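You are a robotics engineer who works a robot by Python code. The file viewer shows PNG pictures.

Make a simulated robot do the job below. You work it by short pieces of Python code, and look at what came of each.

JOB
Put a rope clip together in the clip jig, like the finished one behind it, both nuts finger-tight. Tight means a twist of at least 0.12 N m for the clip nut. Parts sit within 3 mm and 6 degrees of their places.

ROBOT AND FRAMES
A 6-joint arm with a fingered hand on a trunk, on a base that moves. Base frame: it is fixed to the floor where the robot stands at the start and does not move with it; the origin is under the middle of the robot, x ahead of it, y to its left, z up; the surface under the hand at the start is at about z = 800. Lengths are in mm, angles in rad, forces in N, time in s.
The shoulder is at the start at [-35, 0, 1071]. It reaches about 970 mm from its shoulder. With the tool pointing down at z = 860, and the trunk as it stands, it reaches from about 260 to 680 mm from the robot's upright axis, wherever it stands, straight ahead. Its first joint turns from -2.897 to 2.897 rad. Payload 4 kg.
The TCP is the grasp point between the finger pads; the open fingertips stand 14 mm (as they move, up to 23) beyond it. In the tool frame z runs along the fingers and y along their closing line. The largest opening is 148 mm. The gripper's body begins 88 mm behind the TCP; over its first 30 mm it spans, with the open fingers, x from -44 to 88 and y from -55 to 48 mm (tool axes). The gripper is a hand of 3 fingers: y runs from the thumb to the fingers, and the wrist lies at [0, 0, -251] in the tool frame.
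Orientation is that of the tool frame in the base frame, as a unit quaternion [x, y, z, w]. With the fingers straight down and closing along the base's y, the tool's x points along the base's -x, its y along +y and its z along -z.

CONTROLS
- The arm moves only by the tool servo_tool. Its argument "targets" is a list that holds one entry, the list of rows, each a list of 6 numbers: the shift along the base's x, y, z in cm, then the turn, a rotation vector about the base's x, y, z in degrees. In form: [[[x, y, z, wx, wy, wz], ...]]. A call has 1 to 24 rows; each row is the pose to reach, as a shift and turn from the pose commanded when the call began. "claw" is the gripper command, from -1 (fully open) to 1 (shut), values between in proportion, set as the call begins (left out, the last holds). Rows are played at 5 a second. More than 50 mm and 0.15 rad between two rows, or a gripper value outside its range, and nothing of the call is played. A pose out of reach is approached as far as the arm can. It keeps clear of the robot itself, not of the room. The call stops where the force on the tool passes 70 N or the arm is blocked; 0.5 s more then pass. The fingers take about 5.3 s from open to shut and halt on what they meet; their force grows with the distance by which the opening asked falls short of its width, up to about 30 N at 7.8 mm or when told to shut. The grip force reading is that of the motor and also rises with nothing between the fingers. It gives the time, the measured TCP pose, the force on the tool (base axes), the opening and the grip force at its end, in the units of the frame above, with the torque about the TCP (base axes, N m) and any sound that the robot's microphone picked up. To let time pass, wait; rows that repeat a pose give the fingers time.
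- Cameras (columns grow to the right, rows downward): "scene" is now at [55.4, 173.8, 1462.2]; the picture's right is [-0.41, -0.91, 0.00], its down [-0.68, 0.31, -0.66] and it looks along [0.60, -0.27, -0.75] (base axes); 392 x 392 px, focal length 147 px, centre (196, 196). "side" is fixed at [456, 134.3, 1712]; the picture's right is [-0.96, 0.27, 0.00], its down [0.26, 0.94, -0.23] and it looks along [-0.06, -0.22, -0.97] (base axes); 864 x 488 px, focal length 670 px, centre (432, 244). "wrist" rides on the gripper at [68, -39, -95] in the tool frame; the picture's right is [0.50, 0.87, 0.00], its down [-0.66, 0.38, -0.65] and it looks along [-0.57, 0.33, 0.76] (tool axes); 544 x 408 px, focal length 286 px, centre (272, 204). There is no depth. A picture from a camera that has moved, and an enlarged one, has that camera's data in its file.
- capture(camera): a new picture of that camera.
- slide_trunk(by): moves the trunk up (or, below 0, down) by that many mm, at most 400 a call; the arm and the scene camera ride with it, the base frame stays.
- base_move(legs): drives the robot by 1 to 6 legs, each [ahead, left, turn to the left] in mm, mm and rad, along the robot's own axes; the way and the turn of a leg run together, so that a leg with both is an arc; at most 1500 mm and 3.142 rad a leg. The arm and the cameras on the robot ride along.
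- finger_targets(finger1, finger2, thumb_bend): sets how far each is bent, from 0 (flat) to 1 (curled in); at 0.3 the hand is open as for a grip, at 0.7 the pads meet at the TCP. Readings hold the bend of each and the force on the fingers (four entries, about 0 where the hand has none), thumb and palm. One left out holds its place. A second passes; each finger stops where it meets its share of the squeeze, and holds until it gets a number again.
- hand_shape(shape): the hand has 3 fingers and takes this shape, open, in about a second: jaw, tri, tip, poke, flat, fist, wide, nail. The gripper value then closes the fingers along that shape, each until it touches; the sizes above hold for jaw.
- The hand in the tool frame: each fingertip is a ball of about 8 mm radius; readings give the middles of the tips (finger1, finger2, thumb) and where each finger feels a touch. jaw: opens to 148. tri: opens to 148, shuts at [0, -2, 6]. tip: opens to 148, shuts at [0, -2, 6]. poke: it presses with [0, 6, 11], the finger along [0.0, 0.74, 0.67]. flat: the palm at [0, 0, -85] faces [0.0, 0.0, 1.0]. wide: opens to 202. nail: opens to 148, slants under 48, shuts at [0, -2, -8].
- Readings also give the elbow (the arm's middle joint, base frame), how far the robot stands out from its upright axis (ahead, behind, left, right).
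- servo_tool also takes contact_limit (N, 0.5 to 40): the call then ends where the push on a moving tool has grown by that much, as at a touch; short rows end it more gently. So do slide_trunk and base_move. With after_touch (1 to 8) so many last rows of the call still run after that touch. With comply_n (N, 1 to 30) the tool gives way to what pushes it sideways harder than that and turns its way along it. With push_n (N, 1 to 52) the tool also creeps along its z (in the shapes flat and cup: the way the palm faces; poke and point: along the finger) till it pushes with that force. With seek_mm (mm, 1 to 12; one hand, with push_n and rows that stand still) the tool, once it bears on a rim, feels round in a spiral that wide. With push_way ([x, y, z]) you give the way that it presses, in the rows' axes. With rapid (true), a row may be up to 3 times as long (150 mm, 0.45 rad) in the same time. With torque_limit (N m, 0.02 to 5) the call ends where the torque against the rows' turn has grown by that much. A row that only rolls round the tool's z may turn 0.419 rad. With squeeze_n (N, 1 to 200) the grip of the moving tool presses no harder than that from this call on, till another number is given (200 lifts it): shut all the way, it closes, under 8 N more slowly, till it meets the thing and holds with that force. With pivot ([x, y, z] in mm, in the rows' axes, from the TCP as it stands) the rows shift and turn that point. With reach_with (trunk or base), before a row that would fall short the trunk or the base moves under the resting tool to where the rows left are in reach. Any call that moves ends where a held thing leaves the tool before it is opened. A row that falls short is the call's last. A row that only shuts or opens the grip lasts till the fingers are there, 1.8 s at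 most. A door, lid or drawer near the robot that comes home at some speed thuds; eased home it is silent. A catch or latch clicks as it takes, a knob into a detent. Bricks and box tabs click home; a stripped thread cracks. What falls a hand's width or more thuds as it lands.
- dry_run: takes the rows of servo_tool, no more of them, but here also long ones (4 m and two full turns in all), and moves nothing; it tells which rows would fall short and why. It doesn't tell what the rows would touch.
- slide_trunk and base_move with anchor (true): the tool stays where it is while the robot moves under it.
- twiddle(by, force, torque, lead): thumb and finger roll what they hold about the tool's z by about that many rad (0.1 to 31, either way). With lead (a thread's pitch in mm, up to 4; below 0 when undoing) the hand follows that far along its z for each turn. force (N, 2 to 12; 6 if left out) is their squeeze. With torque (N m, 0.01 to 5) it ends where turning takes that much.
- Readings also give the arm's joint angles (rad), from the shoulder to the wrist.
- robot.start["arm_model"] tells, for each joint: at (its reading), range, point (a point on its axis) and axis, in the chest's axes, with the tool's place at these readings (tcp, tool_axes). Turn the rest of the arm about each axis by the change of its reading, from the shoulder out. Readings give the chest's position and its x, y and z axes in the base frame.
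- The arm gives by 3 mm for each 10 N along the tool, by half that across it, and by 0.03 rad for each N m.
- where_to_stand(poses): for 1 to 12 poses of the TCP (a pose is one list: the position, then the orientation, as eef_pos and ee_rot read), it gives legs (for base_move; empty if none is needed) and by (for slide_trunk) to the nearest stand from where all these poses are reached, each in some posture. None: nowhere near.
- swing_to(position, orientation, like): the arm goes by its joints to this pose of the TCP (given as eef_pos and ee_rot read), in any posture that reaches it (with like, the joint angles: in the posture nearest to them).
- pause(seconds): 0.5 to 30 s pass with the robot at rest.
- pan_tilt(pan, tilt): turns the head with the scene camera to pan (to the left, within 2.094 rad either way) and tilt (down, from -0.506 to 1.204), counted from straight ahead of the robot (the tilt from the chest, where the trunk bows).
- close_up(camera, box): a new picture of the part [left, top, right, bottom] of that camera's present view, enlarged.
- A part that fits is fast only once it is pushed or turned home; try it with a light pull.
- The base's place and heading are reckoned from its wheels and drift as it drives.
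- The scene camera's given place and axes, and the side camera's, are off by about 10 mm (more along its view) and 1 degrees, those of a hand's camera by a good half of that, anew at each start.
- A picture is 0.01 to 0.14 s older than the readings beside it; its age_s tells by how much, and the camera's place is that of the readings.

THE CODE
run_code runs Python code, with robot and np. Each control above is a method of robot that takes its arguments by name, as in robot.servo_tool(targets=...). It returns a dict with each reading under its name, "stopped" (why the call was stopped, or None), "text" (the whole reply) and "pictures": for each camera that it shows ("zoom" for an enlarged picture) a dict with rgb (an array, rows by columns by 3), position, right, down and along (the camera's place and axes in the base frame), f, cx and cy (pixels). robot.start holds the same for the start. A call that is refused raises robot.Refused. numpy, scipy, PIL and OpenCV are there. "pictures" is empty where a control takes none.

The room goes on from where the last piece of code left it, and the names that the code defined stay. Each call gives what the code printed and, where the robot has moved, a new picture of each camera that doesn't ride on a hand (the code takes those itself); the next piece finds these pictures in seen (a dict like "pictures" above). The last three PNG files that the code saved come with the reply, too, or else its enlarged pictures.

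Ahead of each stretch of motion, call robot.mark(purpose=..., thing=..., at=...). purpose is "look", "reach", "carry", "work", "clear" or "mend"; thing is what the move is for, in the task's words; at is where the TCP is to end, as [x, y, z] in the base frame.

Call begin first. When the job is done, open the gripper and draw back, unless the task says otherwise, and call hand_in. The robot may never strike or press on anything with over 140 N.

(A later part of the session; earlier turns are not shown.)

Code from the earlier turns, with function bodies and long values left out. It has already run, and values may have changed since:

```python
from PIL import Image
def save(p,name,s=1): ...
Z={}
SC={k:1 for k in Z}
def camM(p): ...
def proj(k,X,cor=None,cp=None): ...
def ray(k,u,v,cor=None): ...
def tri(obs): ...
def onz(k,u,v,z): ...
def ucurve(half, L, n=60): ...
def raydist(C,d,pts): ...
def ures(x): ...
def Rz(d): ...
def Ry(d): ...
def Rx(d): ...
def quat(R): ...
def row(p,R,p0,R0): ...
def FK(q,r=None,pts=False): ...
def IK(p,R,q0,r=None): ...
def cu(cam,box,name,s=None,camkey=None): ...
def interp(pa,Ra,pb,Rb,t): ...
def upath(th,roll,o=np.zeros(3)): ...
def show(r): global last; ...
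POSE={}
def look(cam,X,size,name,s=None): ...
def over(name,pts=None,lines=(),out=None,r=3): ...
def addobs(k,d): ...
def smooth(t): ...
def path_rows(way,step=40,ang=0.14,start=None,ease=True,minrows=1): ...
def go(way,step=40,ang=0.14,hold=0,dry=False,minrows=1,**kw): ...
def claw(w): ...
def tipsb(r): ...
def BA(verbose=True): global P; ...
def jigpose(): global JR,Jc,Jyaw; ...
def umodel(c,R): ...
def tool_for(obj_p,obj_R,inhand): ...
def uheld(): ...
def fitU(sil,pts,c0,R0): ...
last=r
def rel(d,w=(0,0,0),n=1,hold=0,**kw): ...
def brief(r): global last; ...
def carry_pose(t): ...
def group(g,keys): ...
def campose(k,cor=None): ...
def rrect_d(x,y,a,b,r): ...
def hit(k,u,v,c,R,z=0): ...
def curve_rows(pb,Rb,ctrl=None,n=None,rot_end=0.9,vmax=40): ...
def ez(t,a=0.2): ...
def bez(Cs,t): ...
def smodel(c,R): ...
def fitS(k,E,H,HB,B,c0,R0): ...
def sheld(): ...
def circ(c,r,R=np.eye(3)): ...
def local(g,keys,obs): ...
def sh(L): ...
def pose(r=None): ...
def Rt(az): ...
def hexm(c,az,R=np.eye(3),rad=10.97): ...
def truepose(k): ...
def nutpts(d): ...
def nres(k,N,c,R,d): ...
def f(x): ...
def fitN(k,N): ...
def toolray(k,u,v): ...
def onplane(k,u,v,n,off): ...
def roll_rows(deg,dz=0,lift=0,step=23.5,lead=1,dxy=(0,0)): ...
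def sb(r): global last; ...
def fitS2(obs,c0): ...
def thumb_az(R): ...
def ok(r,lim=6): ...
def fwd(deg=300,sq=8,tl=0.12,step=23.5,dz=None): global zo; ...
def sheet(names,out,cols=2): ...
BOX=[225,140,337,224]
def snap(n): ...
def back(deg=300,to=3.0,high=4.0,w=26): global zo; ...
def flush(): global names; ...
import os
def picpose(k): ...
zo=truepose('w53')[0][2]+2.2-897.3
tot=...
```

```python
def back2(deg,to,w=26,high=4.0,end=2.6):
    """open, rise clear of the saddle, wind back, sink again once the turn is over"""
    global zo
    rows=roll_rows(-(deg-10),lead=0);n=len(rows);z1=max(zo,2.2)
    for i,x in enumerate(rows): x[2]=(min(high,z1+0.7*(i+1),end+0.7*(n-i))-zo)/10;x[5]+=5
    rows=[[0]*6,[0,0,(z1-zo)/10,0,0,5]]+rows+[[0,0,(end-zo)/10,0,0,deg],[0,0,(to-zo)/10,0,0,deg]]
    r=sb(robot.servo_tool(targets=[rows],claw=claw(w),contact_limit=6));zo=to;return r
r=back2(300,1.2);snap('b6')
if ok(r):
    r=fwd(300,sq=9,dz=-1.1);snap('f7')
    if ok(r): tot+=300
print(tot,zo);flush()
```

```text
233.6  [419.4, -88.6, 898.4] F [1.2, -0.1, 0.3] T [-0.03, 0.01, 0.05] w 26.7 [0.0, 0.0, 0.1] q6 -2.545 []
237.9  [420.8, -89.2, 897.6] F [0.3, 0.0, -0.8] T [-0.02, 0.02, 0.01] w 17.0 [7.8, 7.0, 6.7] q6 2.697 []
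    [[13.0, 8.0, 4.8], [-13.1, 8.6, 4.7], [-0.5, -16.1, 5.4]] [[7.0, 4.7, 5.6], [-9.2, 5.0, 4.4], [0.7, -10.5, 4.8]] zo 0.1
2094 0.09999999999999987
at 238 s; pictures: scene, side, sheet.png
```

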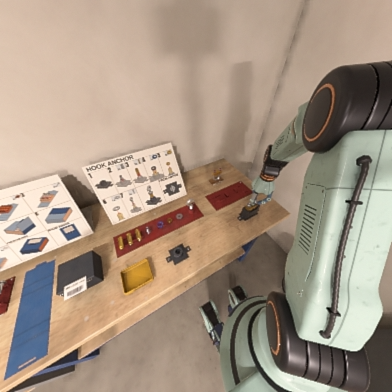

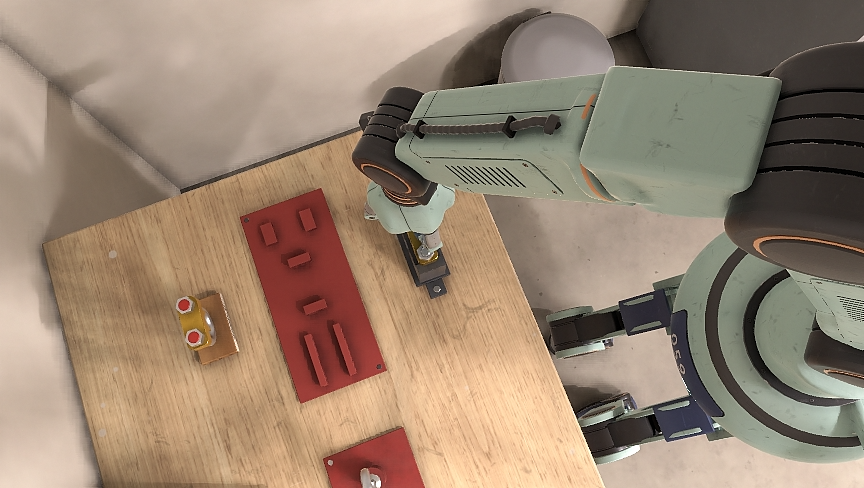

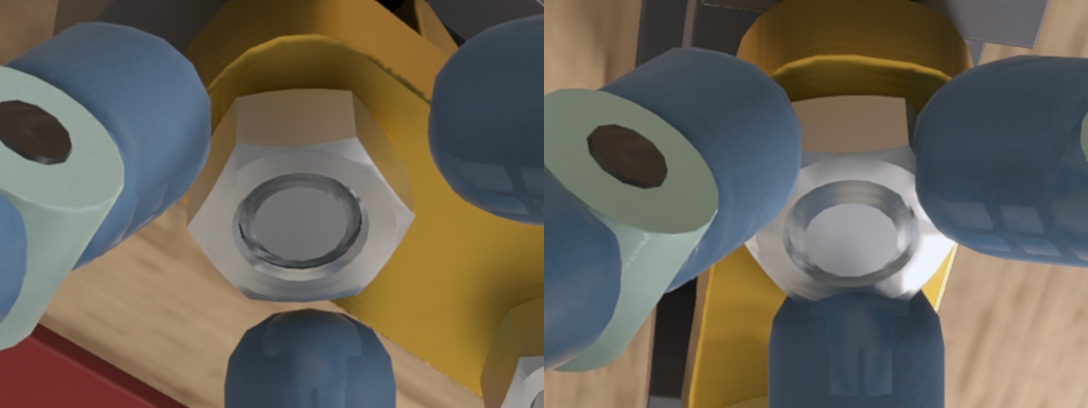

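```python
deg=183;to=0.1;z1=2.3;end=2.6
rows=roll_rows(-(deg-10),lead=0);n=len(rows)
for i,x in enumerate(rows): x[2]=(min(4.0,z1+0.7*(i+1),end+0.7*(n-i))-zo)/10;x[5]+=5
rows=[[0,0,0.04,0,0,0],[0,0,0.13,0,0,0],[0,0,(z1-zo)/10,0,0,5]]+rows+[[0,0,(end-zo)/10,0,0,deg],[0,0,(1.0-zo)/10,0,0,deg],[0,0,(to-zo)/10,0,0,deg]]
r=sb(robot.servo_tool(targets=[rows],claw=claw(25.5),contact_limit=6));zo=to;print(r['touch'])
cu('wrist',BOX,'b7');POSE['b7']=last
```

```text
241.9  [421.2, -88.0, 897.5] F [0.9, 0.3, -0.3] T [0.02, 0.01, -0.03] w 26.0 [0.0, 0.0, 0.0] q6 -0.504 []
Traceback (most recent call last):
  File "code100", line 5, in <module>
    r=sb(robot.servo_tool(targets=[rows],claw=claw(25.5),contact_limit=6));zo=to;print(r['touch'])
                                                                                       ~^^^^^^^^^
KeyError: 'touch'
at 242 s; pictures: scene, side
```

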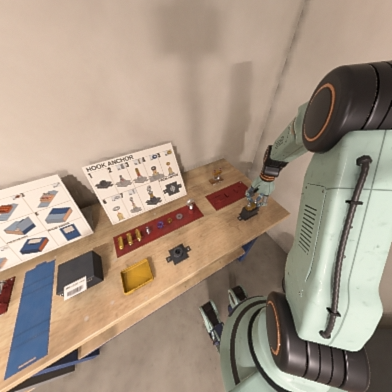

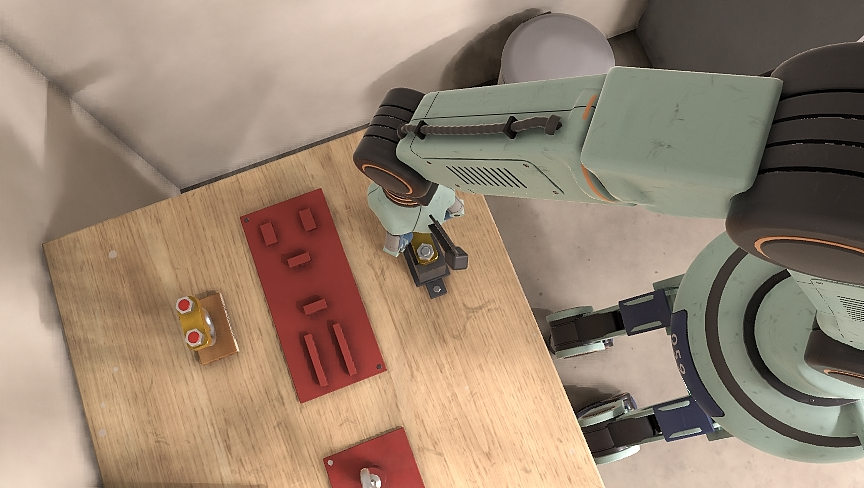

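```python
cu('wrist',BOX,'b7');POSE['b7']=last;print(zo,picpose('b7')[0],last['fingertips'])
```

```text
0.1 [420.99 -89.98 894.73] [[16.4, 11.3, 5.3], [-16.7, 11.2, 6.0], [-0.7, -21.4, 5.7]]
at 242 s; pictures: b7.png
```

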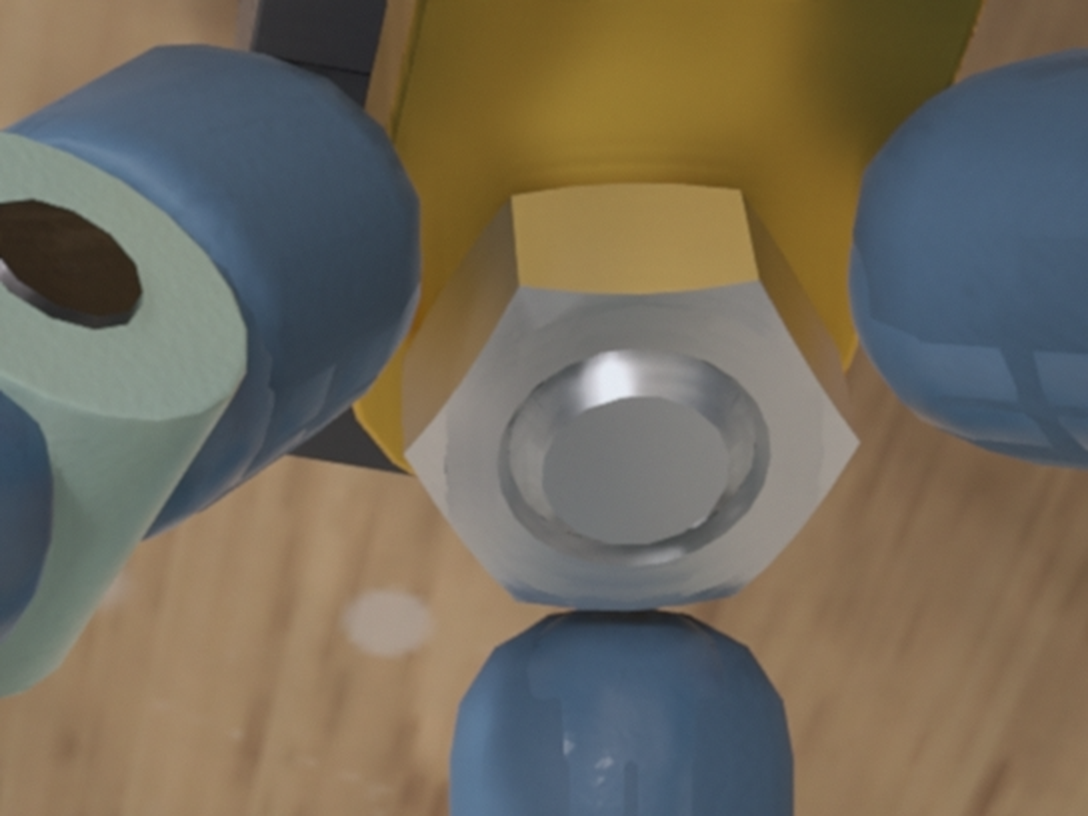

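```python
robot.mark(purpose='work',thing='second clip nut',at=[420.7,-89,897.2])
rows=[[0]*6]+[[0,0,-0.02*min(1,(i+1)/10),0,0,-6.5*(i+1)] for i in range(23)]
r=robot.servo_tool(targets=[rows],claw=1,squeeze_n=13,torque_limit=0.17,contact_limit=10);sb(r);print(r['stopped'],r['fingertips'],r.get('touch'))
cu('wrist',BOX,'f8');POSE['f8']=last
```

```text
245.9 stopped in row 13: the torque grew by the amount asked; the commanded pose is now the meas [420.4, -88.8, 895.5] F [-1.2, 0.2, -0.5] T [-0.02, 0.03, 0.16] w 15.0 [12.0, 11.9, 14.1] q6 0.794 []
stopped in row 13: the torque grew by the amount asked; the commanded pose is now the measured one [[14.4, 6.9, 4.7], [-13.2, 9.2, 5.4], [0.2, -13.9, 6.3]] [[9.7, 6.1, 5.2], [-8.3, 5.3, 6.0], [1.2, -9.6, 6.1]]
at 246 s; pictures: scene, side, f8.png
```

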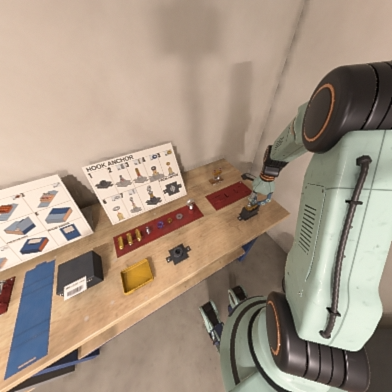

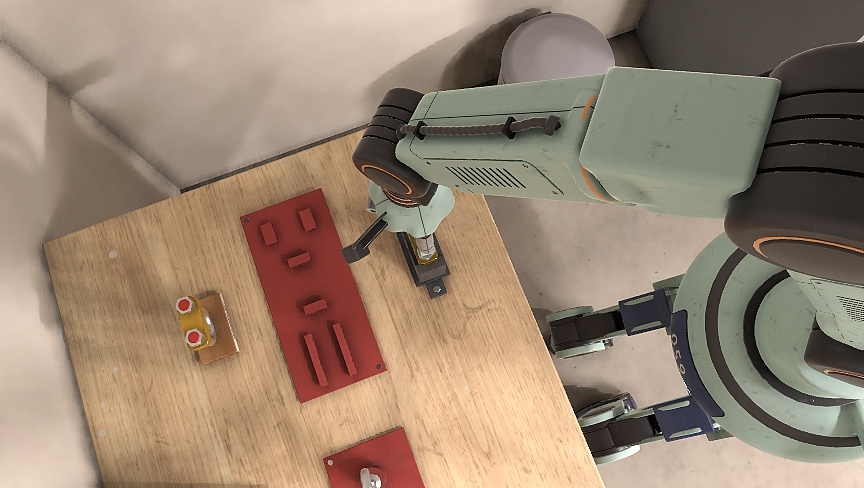

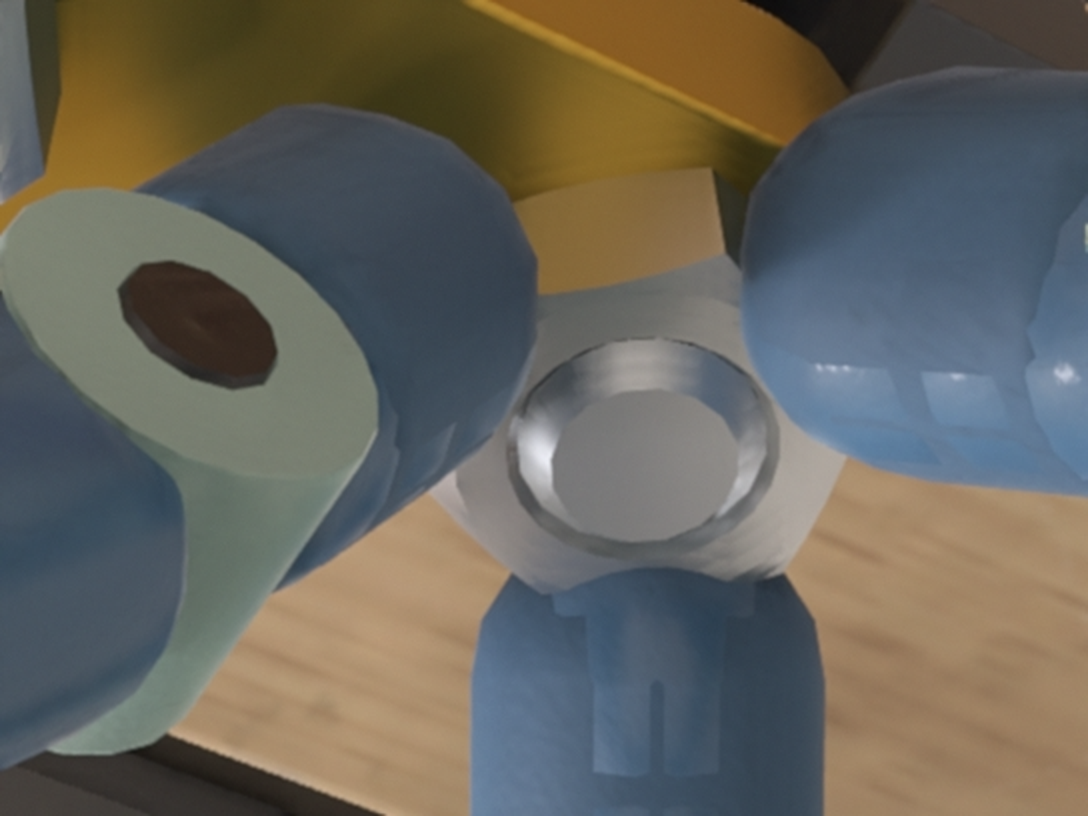

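```python
rows=[[0,0,0,0,0,-a] for a in (1.5,3,4.5,6,7,7,7)]
r=robot.servo_tool(targets=[rows],claw=1,squeeze_n=14,torque_limit=0.12,contact_limit=10);sb(r);print(r['text'])
cu('wrist',BOX,'f9');POSE['f9']=last
```

```text
248.3  [420.1, -88.7, 895.5] F [-2.1, 0.4, 0.4] T [0.03, 0.02, 0.19] w 15.7 [12.4, 14.9, 16.9] q6 0.909 []
clock: 248.3
eef_pos: [420.1, -88.7, 895.5]
ee_rot: [1.0, -0.027, -0.002, -0.001]
ft_force: [-2.1, 0.4, 0.4]
mean force: [-1.81, 0.33, 0.86]
torque: [0.03, 0.02, 0.19]
gripper_width: 15.7
grip_force: 13.8
shape: tip
bend: [0.67, 0.66, 0.66]
finger forces: [12.4, 14.9, 0.1, 0.1, 16.9, 0.0]
fingertips: [[13.6, 7.5, 4.4], [-13.3, 6.7, 6.5], [0.2, -13.9, 6.3]]
touch: [[8.5, 5.9, 5.7], [-8.6, 3.4, 5.6], [0.5, -10.2, 6.9]]
joint angles: [0.616, 0.372, 0.0, 1.899, 0.147, 0.742, 0.909]
elbow: [220.0, 76.6, 1378.9]
joints allow a turn about the tool's z of: [2.094, -3.84]
trunk travel left (down, up): [-223.0, 94.0]
robot x, y, heading: [58.7, 176.9, 0.006]
stands out: [455.0, 303.0, 357.0, 326.0]
chest position: [-2.7, 176.1, 1076.5]
chest axes: [[0.9856, 0.0032, -0.1692], [-0.0033, 1.0, 0.0], [0.1692, 0.0006, 0.9856]]
head pan, tilt: [-0.422, 0.848]
at 248 s; pictures: scene, side, f9.png
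```

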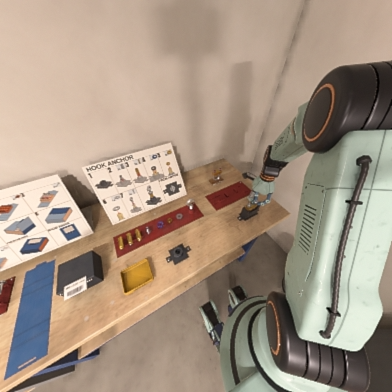

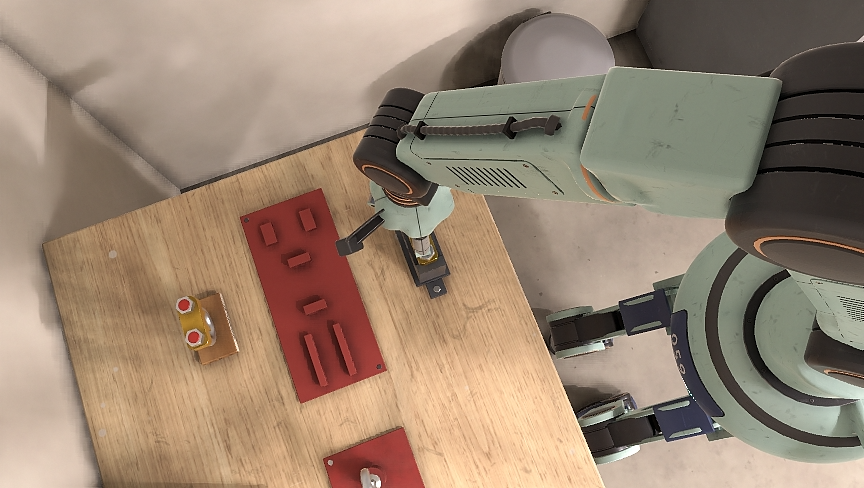

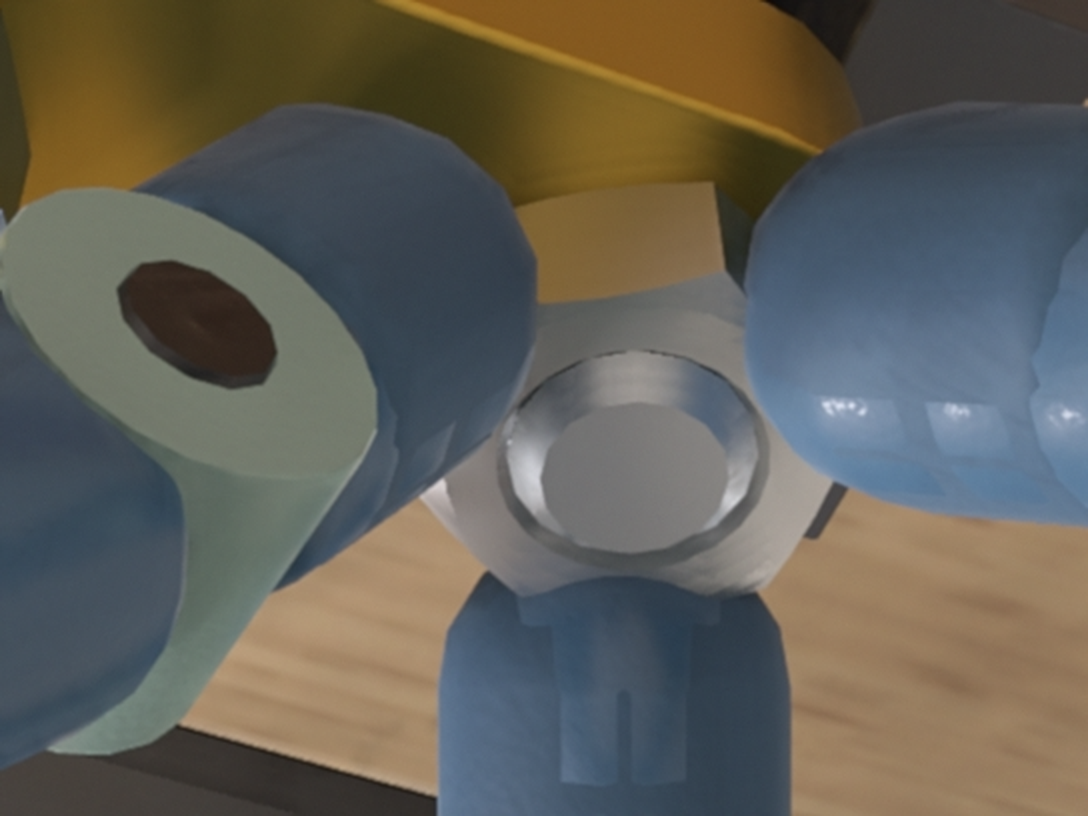

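```python
rows=[[0,0,0.02*min(1,a/6),0,0,-a] for a in (2,5,8,11,14,17,20,23,26,29,32,35)]
r=robot.servo_tool(targets=[rows],claw=1,squeeze_n=14,torque_limit=0.09,contact_limit=10);sb(r);print(r['stopped'],r['fingertips'],r.get('touch'))
cu('wrist',BOX,'f10');POSE['f10']=last
```

```text
249.5 stopped in row 4: the torque grew by the amount asked; the commanded pose is now the measu [420.6, -88.9, 895.5] F [-2.6, 0.5, 0.3] T [0.05, 0.03, 0.24] w 15.7 [12.9, 15.3, 17.0] q6 0.991 []
stopped in row 4: the torque grew by the amount asked; the commanded pose is now the measured one [[12.3, 6.9, 4.9], [-13.4, 7.4, 5.2], [0.2, -13.9, 6.3]] [[7.6, 6.4, 5.9], [-10.5, 3.9, 6.0], [1.9, -10.1, 5.0]]
at 250 s; pictures: scene, side, f10.png
```

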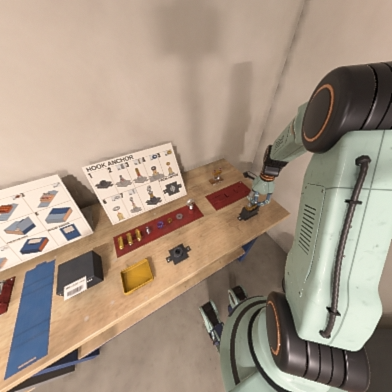

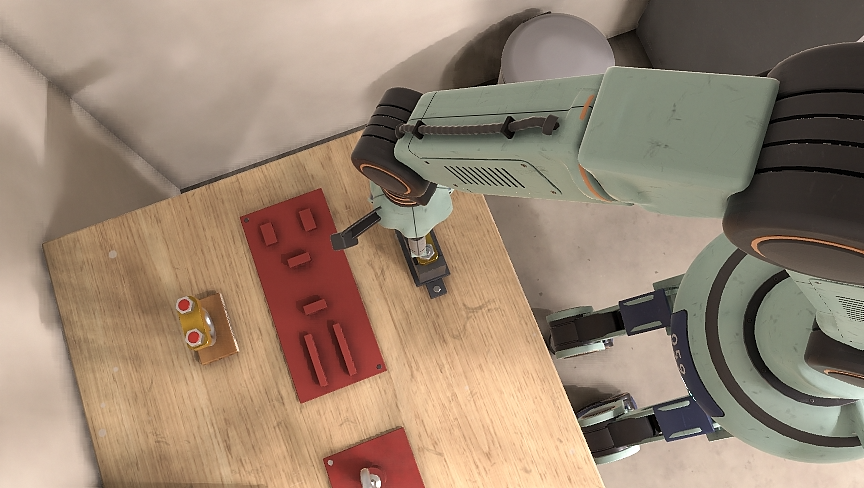

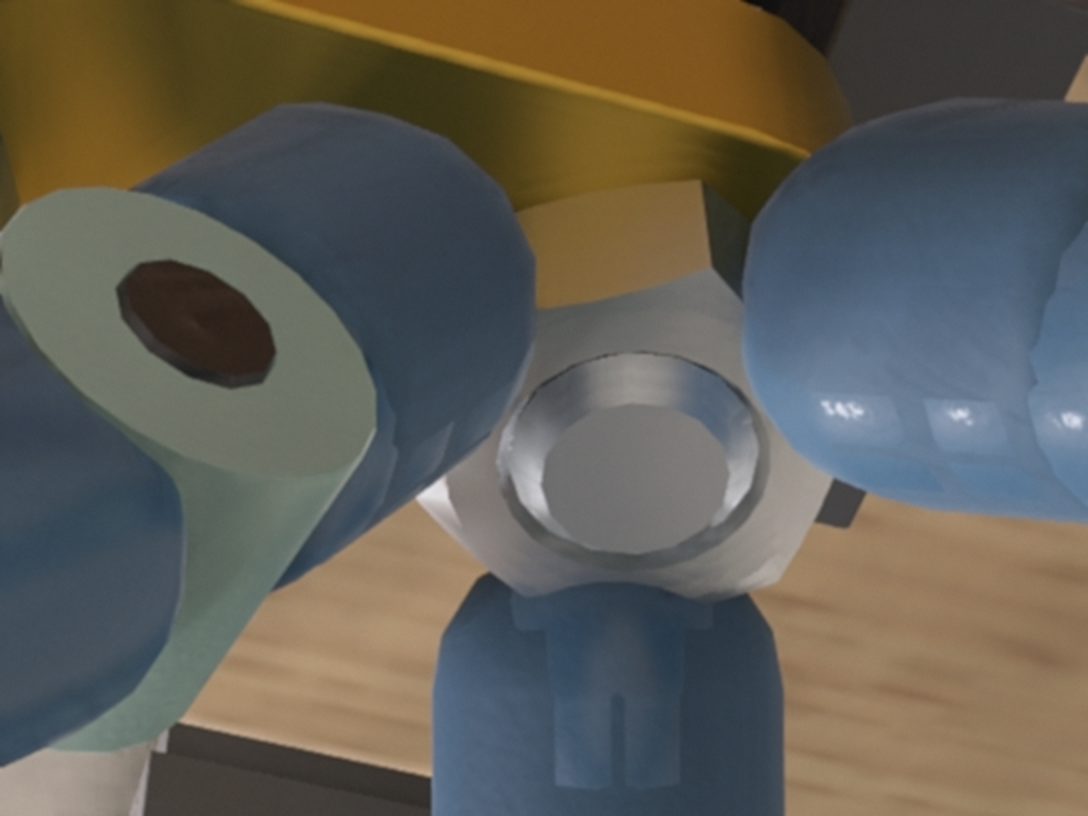

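```python
robot.mark(purpose='clear',thing='rope clip',at=[405,-100,1015])
p,R=pose()
rows=[[0,0,0.04,0,0,1],[0,0,0.15,0,0,2]]
cr=curve_rows([405,-100,1013],Rz(2)@R,ctrl=[[p[0],p[1],950],[p[0],p[1],985]],vmax=28)
for x in cr:
    x[2]+=0.15;x[3]=x[4]=0;x[5]=2
rows+=cr;print(np.round(rows,2))
r=sb(robot.servo_tool(targets=[rows],claw=claw(27)))
cu('wrist',None,'w60');POSE['w60']=last
look('side',[418,-68,880],140,'s60')
look('scene',[418,-68,860],260,'c60')
```

```text
[[ 0.    0.    0.04  0.    0.    1.  ]
 [ 0.    0.    0.15  0.    0.    2.  ]
 [-0.   -0.    1.14  0.    0.    2.  ]
 [-0.02 -0.01  3.67  0.    0.    2.  ]
 [-0.1  -0.07  6.11  0.    0.    2.  ]
 [-0.32 -0.22  8.24  0.    0.    2.  ]
 [-0.71 -0.5  10.1   0.    0.    2.  ]
 [-1.27 -0.9  11.61  0.    0.    2.  ]
 [-1.53 -1.08 12.12  0.    0.    2.  ]]
251.7  [405.9, -100.2, 1017.8] F [-0.4, -0.9, -0.3] T [0.01, 0.0, -0.04] w 26.9 [0.0, 0.0, 0.1] q6 0.944 []
at 252 s; pictures: scene, side, w60.png, s60.png, c60.png
```

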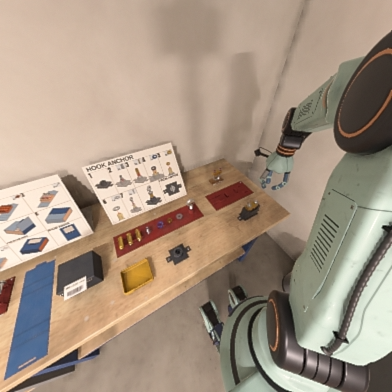

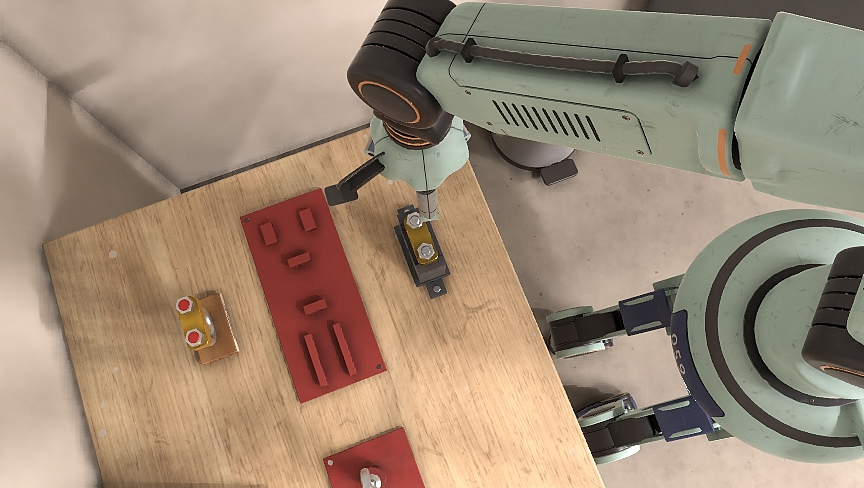

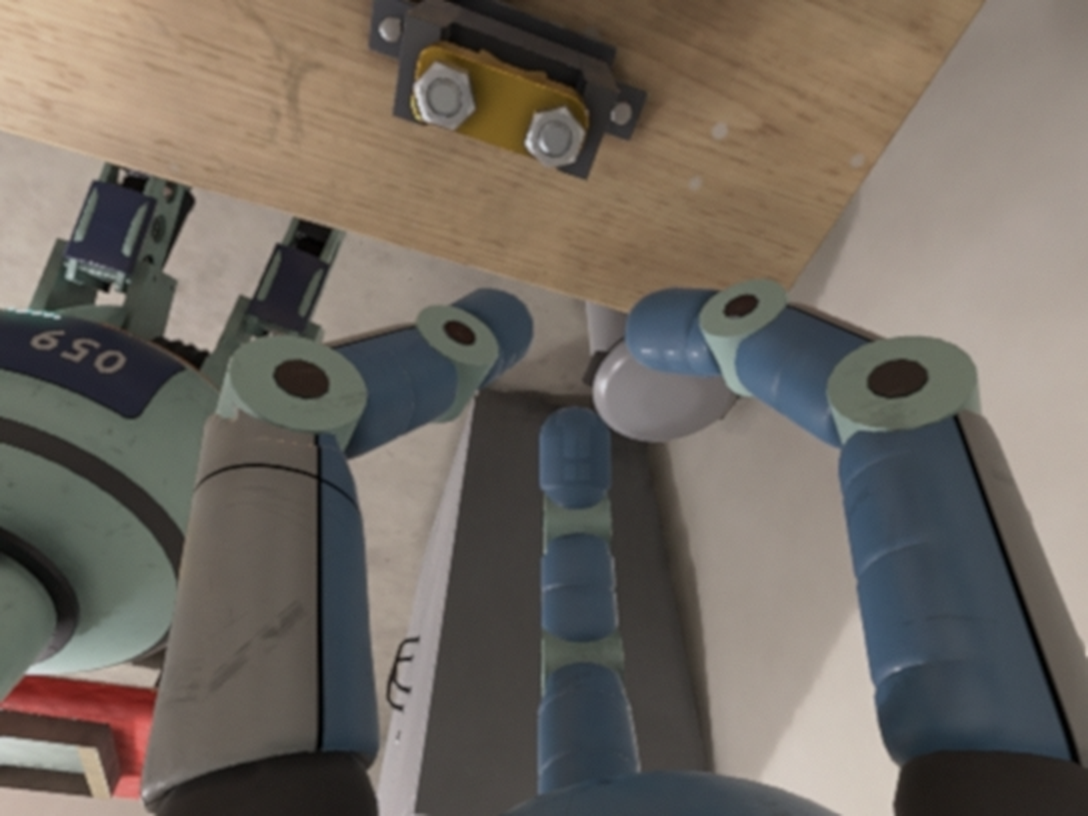

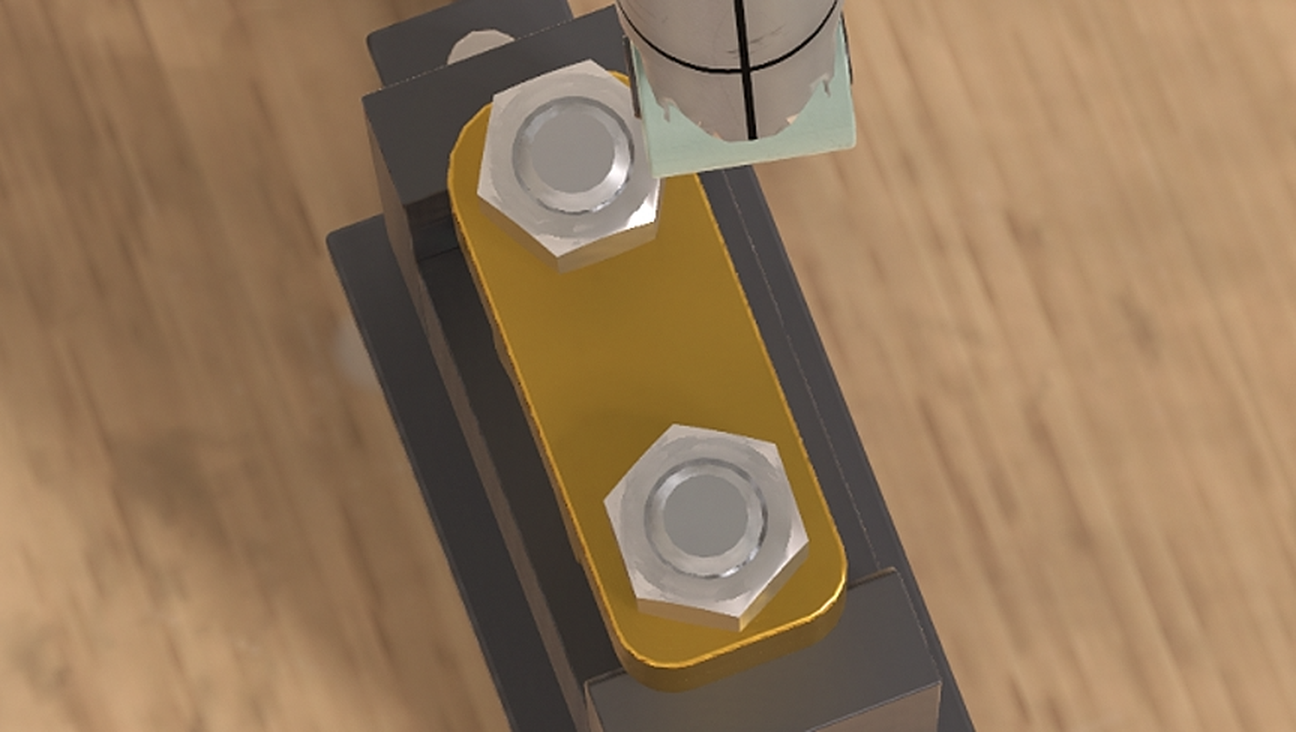

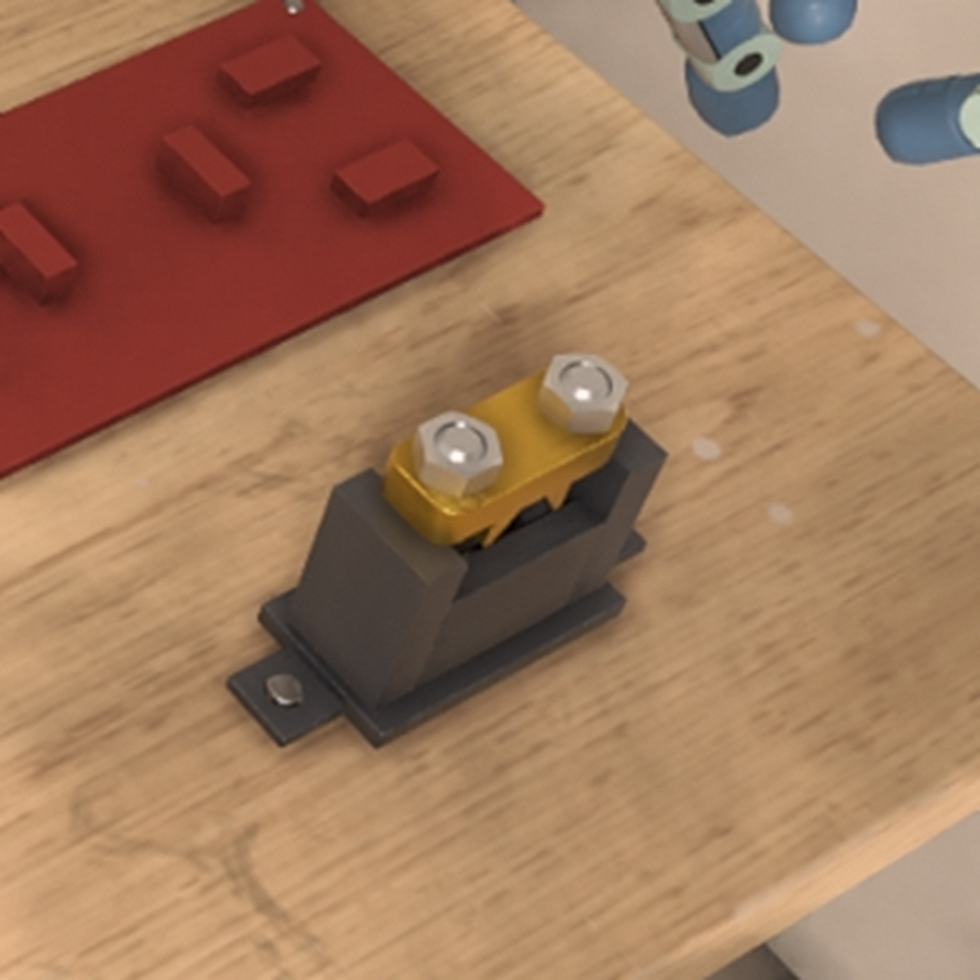

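```python
def cornaz(k,pts,z=890):
    X=np.array([onz(k,u,v,z) for u,v in pts]);c=X.mean(0);a=np.arctan2(X[:,1]-c[1],X[:,0]-c[0])
    return c.round(1),round(np.degrees(np.angle(np.exp(6j*a).sum()))/6,1)
print('nut1 now',cornaz('s60',[(673,424),(776,443),(808,539),(741,618),(637,598),(604,501)]))
print('nut1 in w55',cornaz('w55',[(759,660),(845,643),(902,686),(875,743),(792,757),(734,717)]))
def crop(k,X,mm=110):
    u,v=proj(k,X)/SC[k];dz=(np.array(X)-Z[k]['position'])@Z[k]['along'];h=mm/2*Z[k]['f']/dz
    return Image.fromarray(Z[k]['rgb']).resize((600,600),Image.LANCZOS,box=(max(0,u-h),max(0,v-h),min(Z[k]['rgb'].shape[1],u+h),min(Z[k]['rgb'].shape[0],v+h)))
look('scene',[717,-40,860],380,'c61')
im=Image.new('RGB',(1800,600))
im.paste(crop('c45',[418,-68,875]),(0,0));im.paste(crop('c60',[418,-68,875]),(600,0));im.paste(crop('c61',[717,-40,860],150),(1200,0));os.remove('c61.png');im.save('cmp.png')
cu('wrist',[180,0,330,112],'w61')
```

```text
nut1 now (array([416.7, -47.9, 890. ]), np.float64(-26.3))
nut1 in w55 (array([416.5, -48. , 890. ]), np.float64(-27.4))
at 252 s; pictures: cmp.png, w61.png
```

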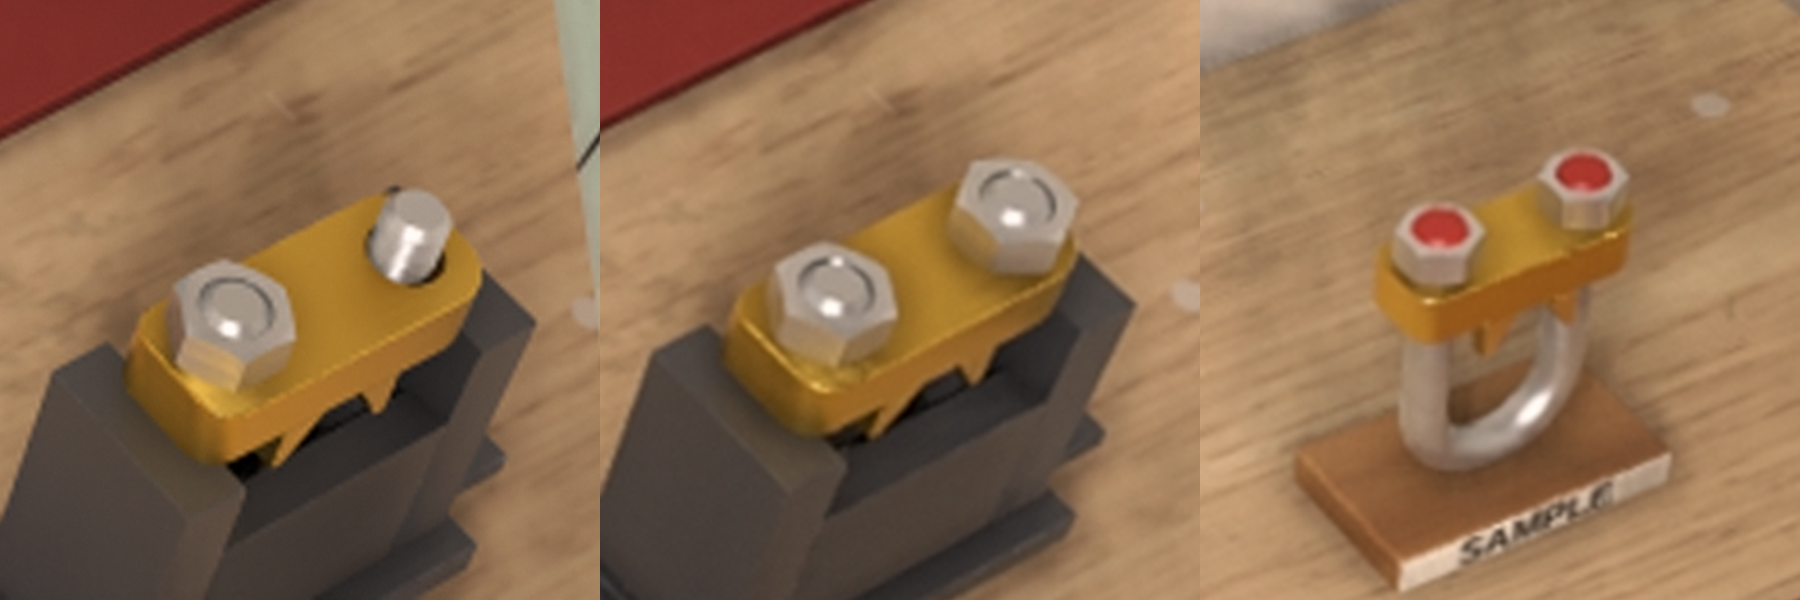

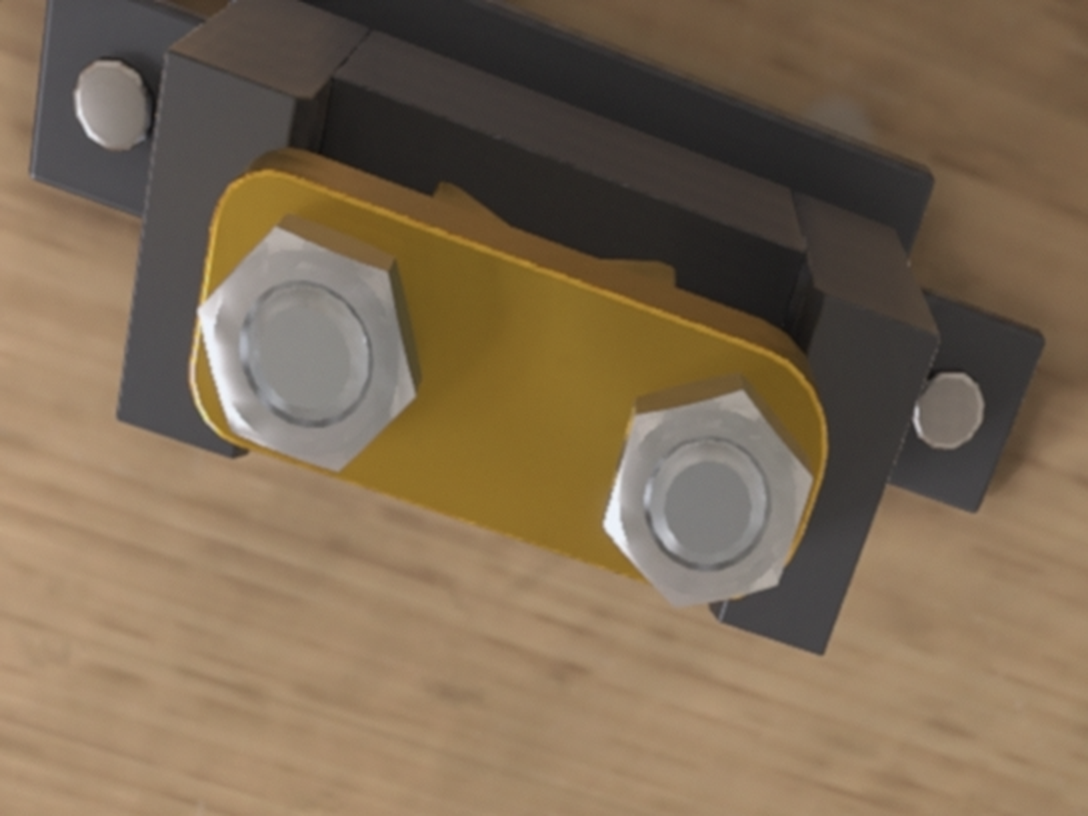

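Request:
hand_in()

```text
Handed in.
```

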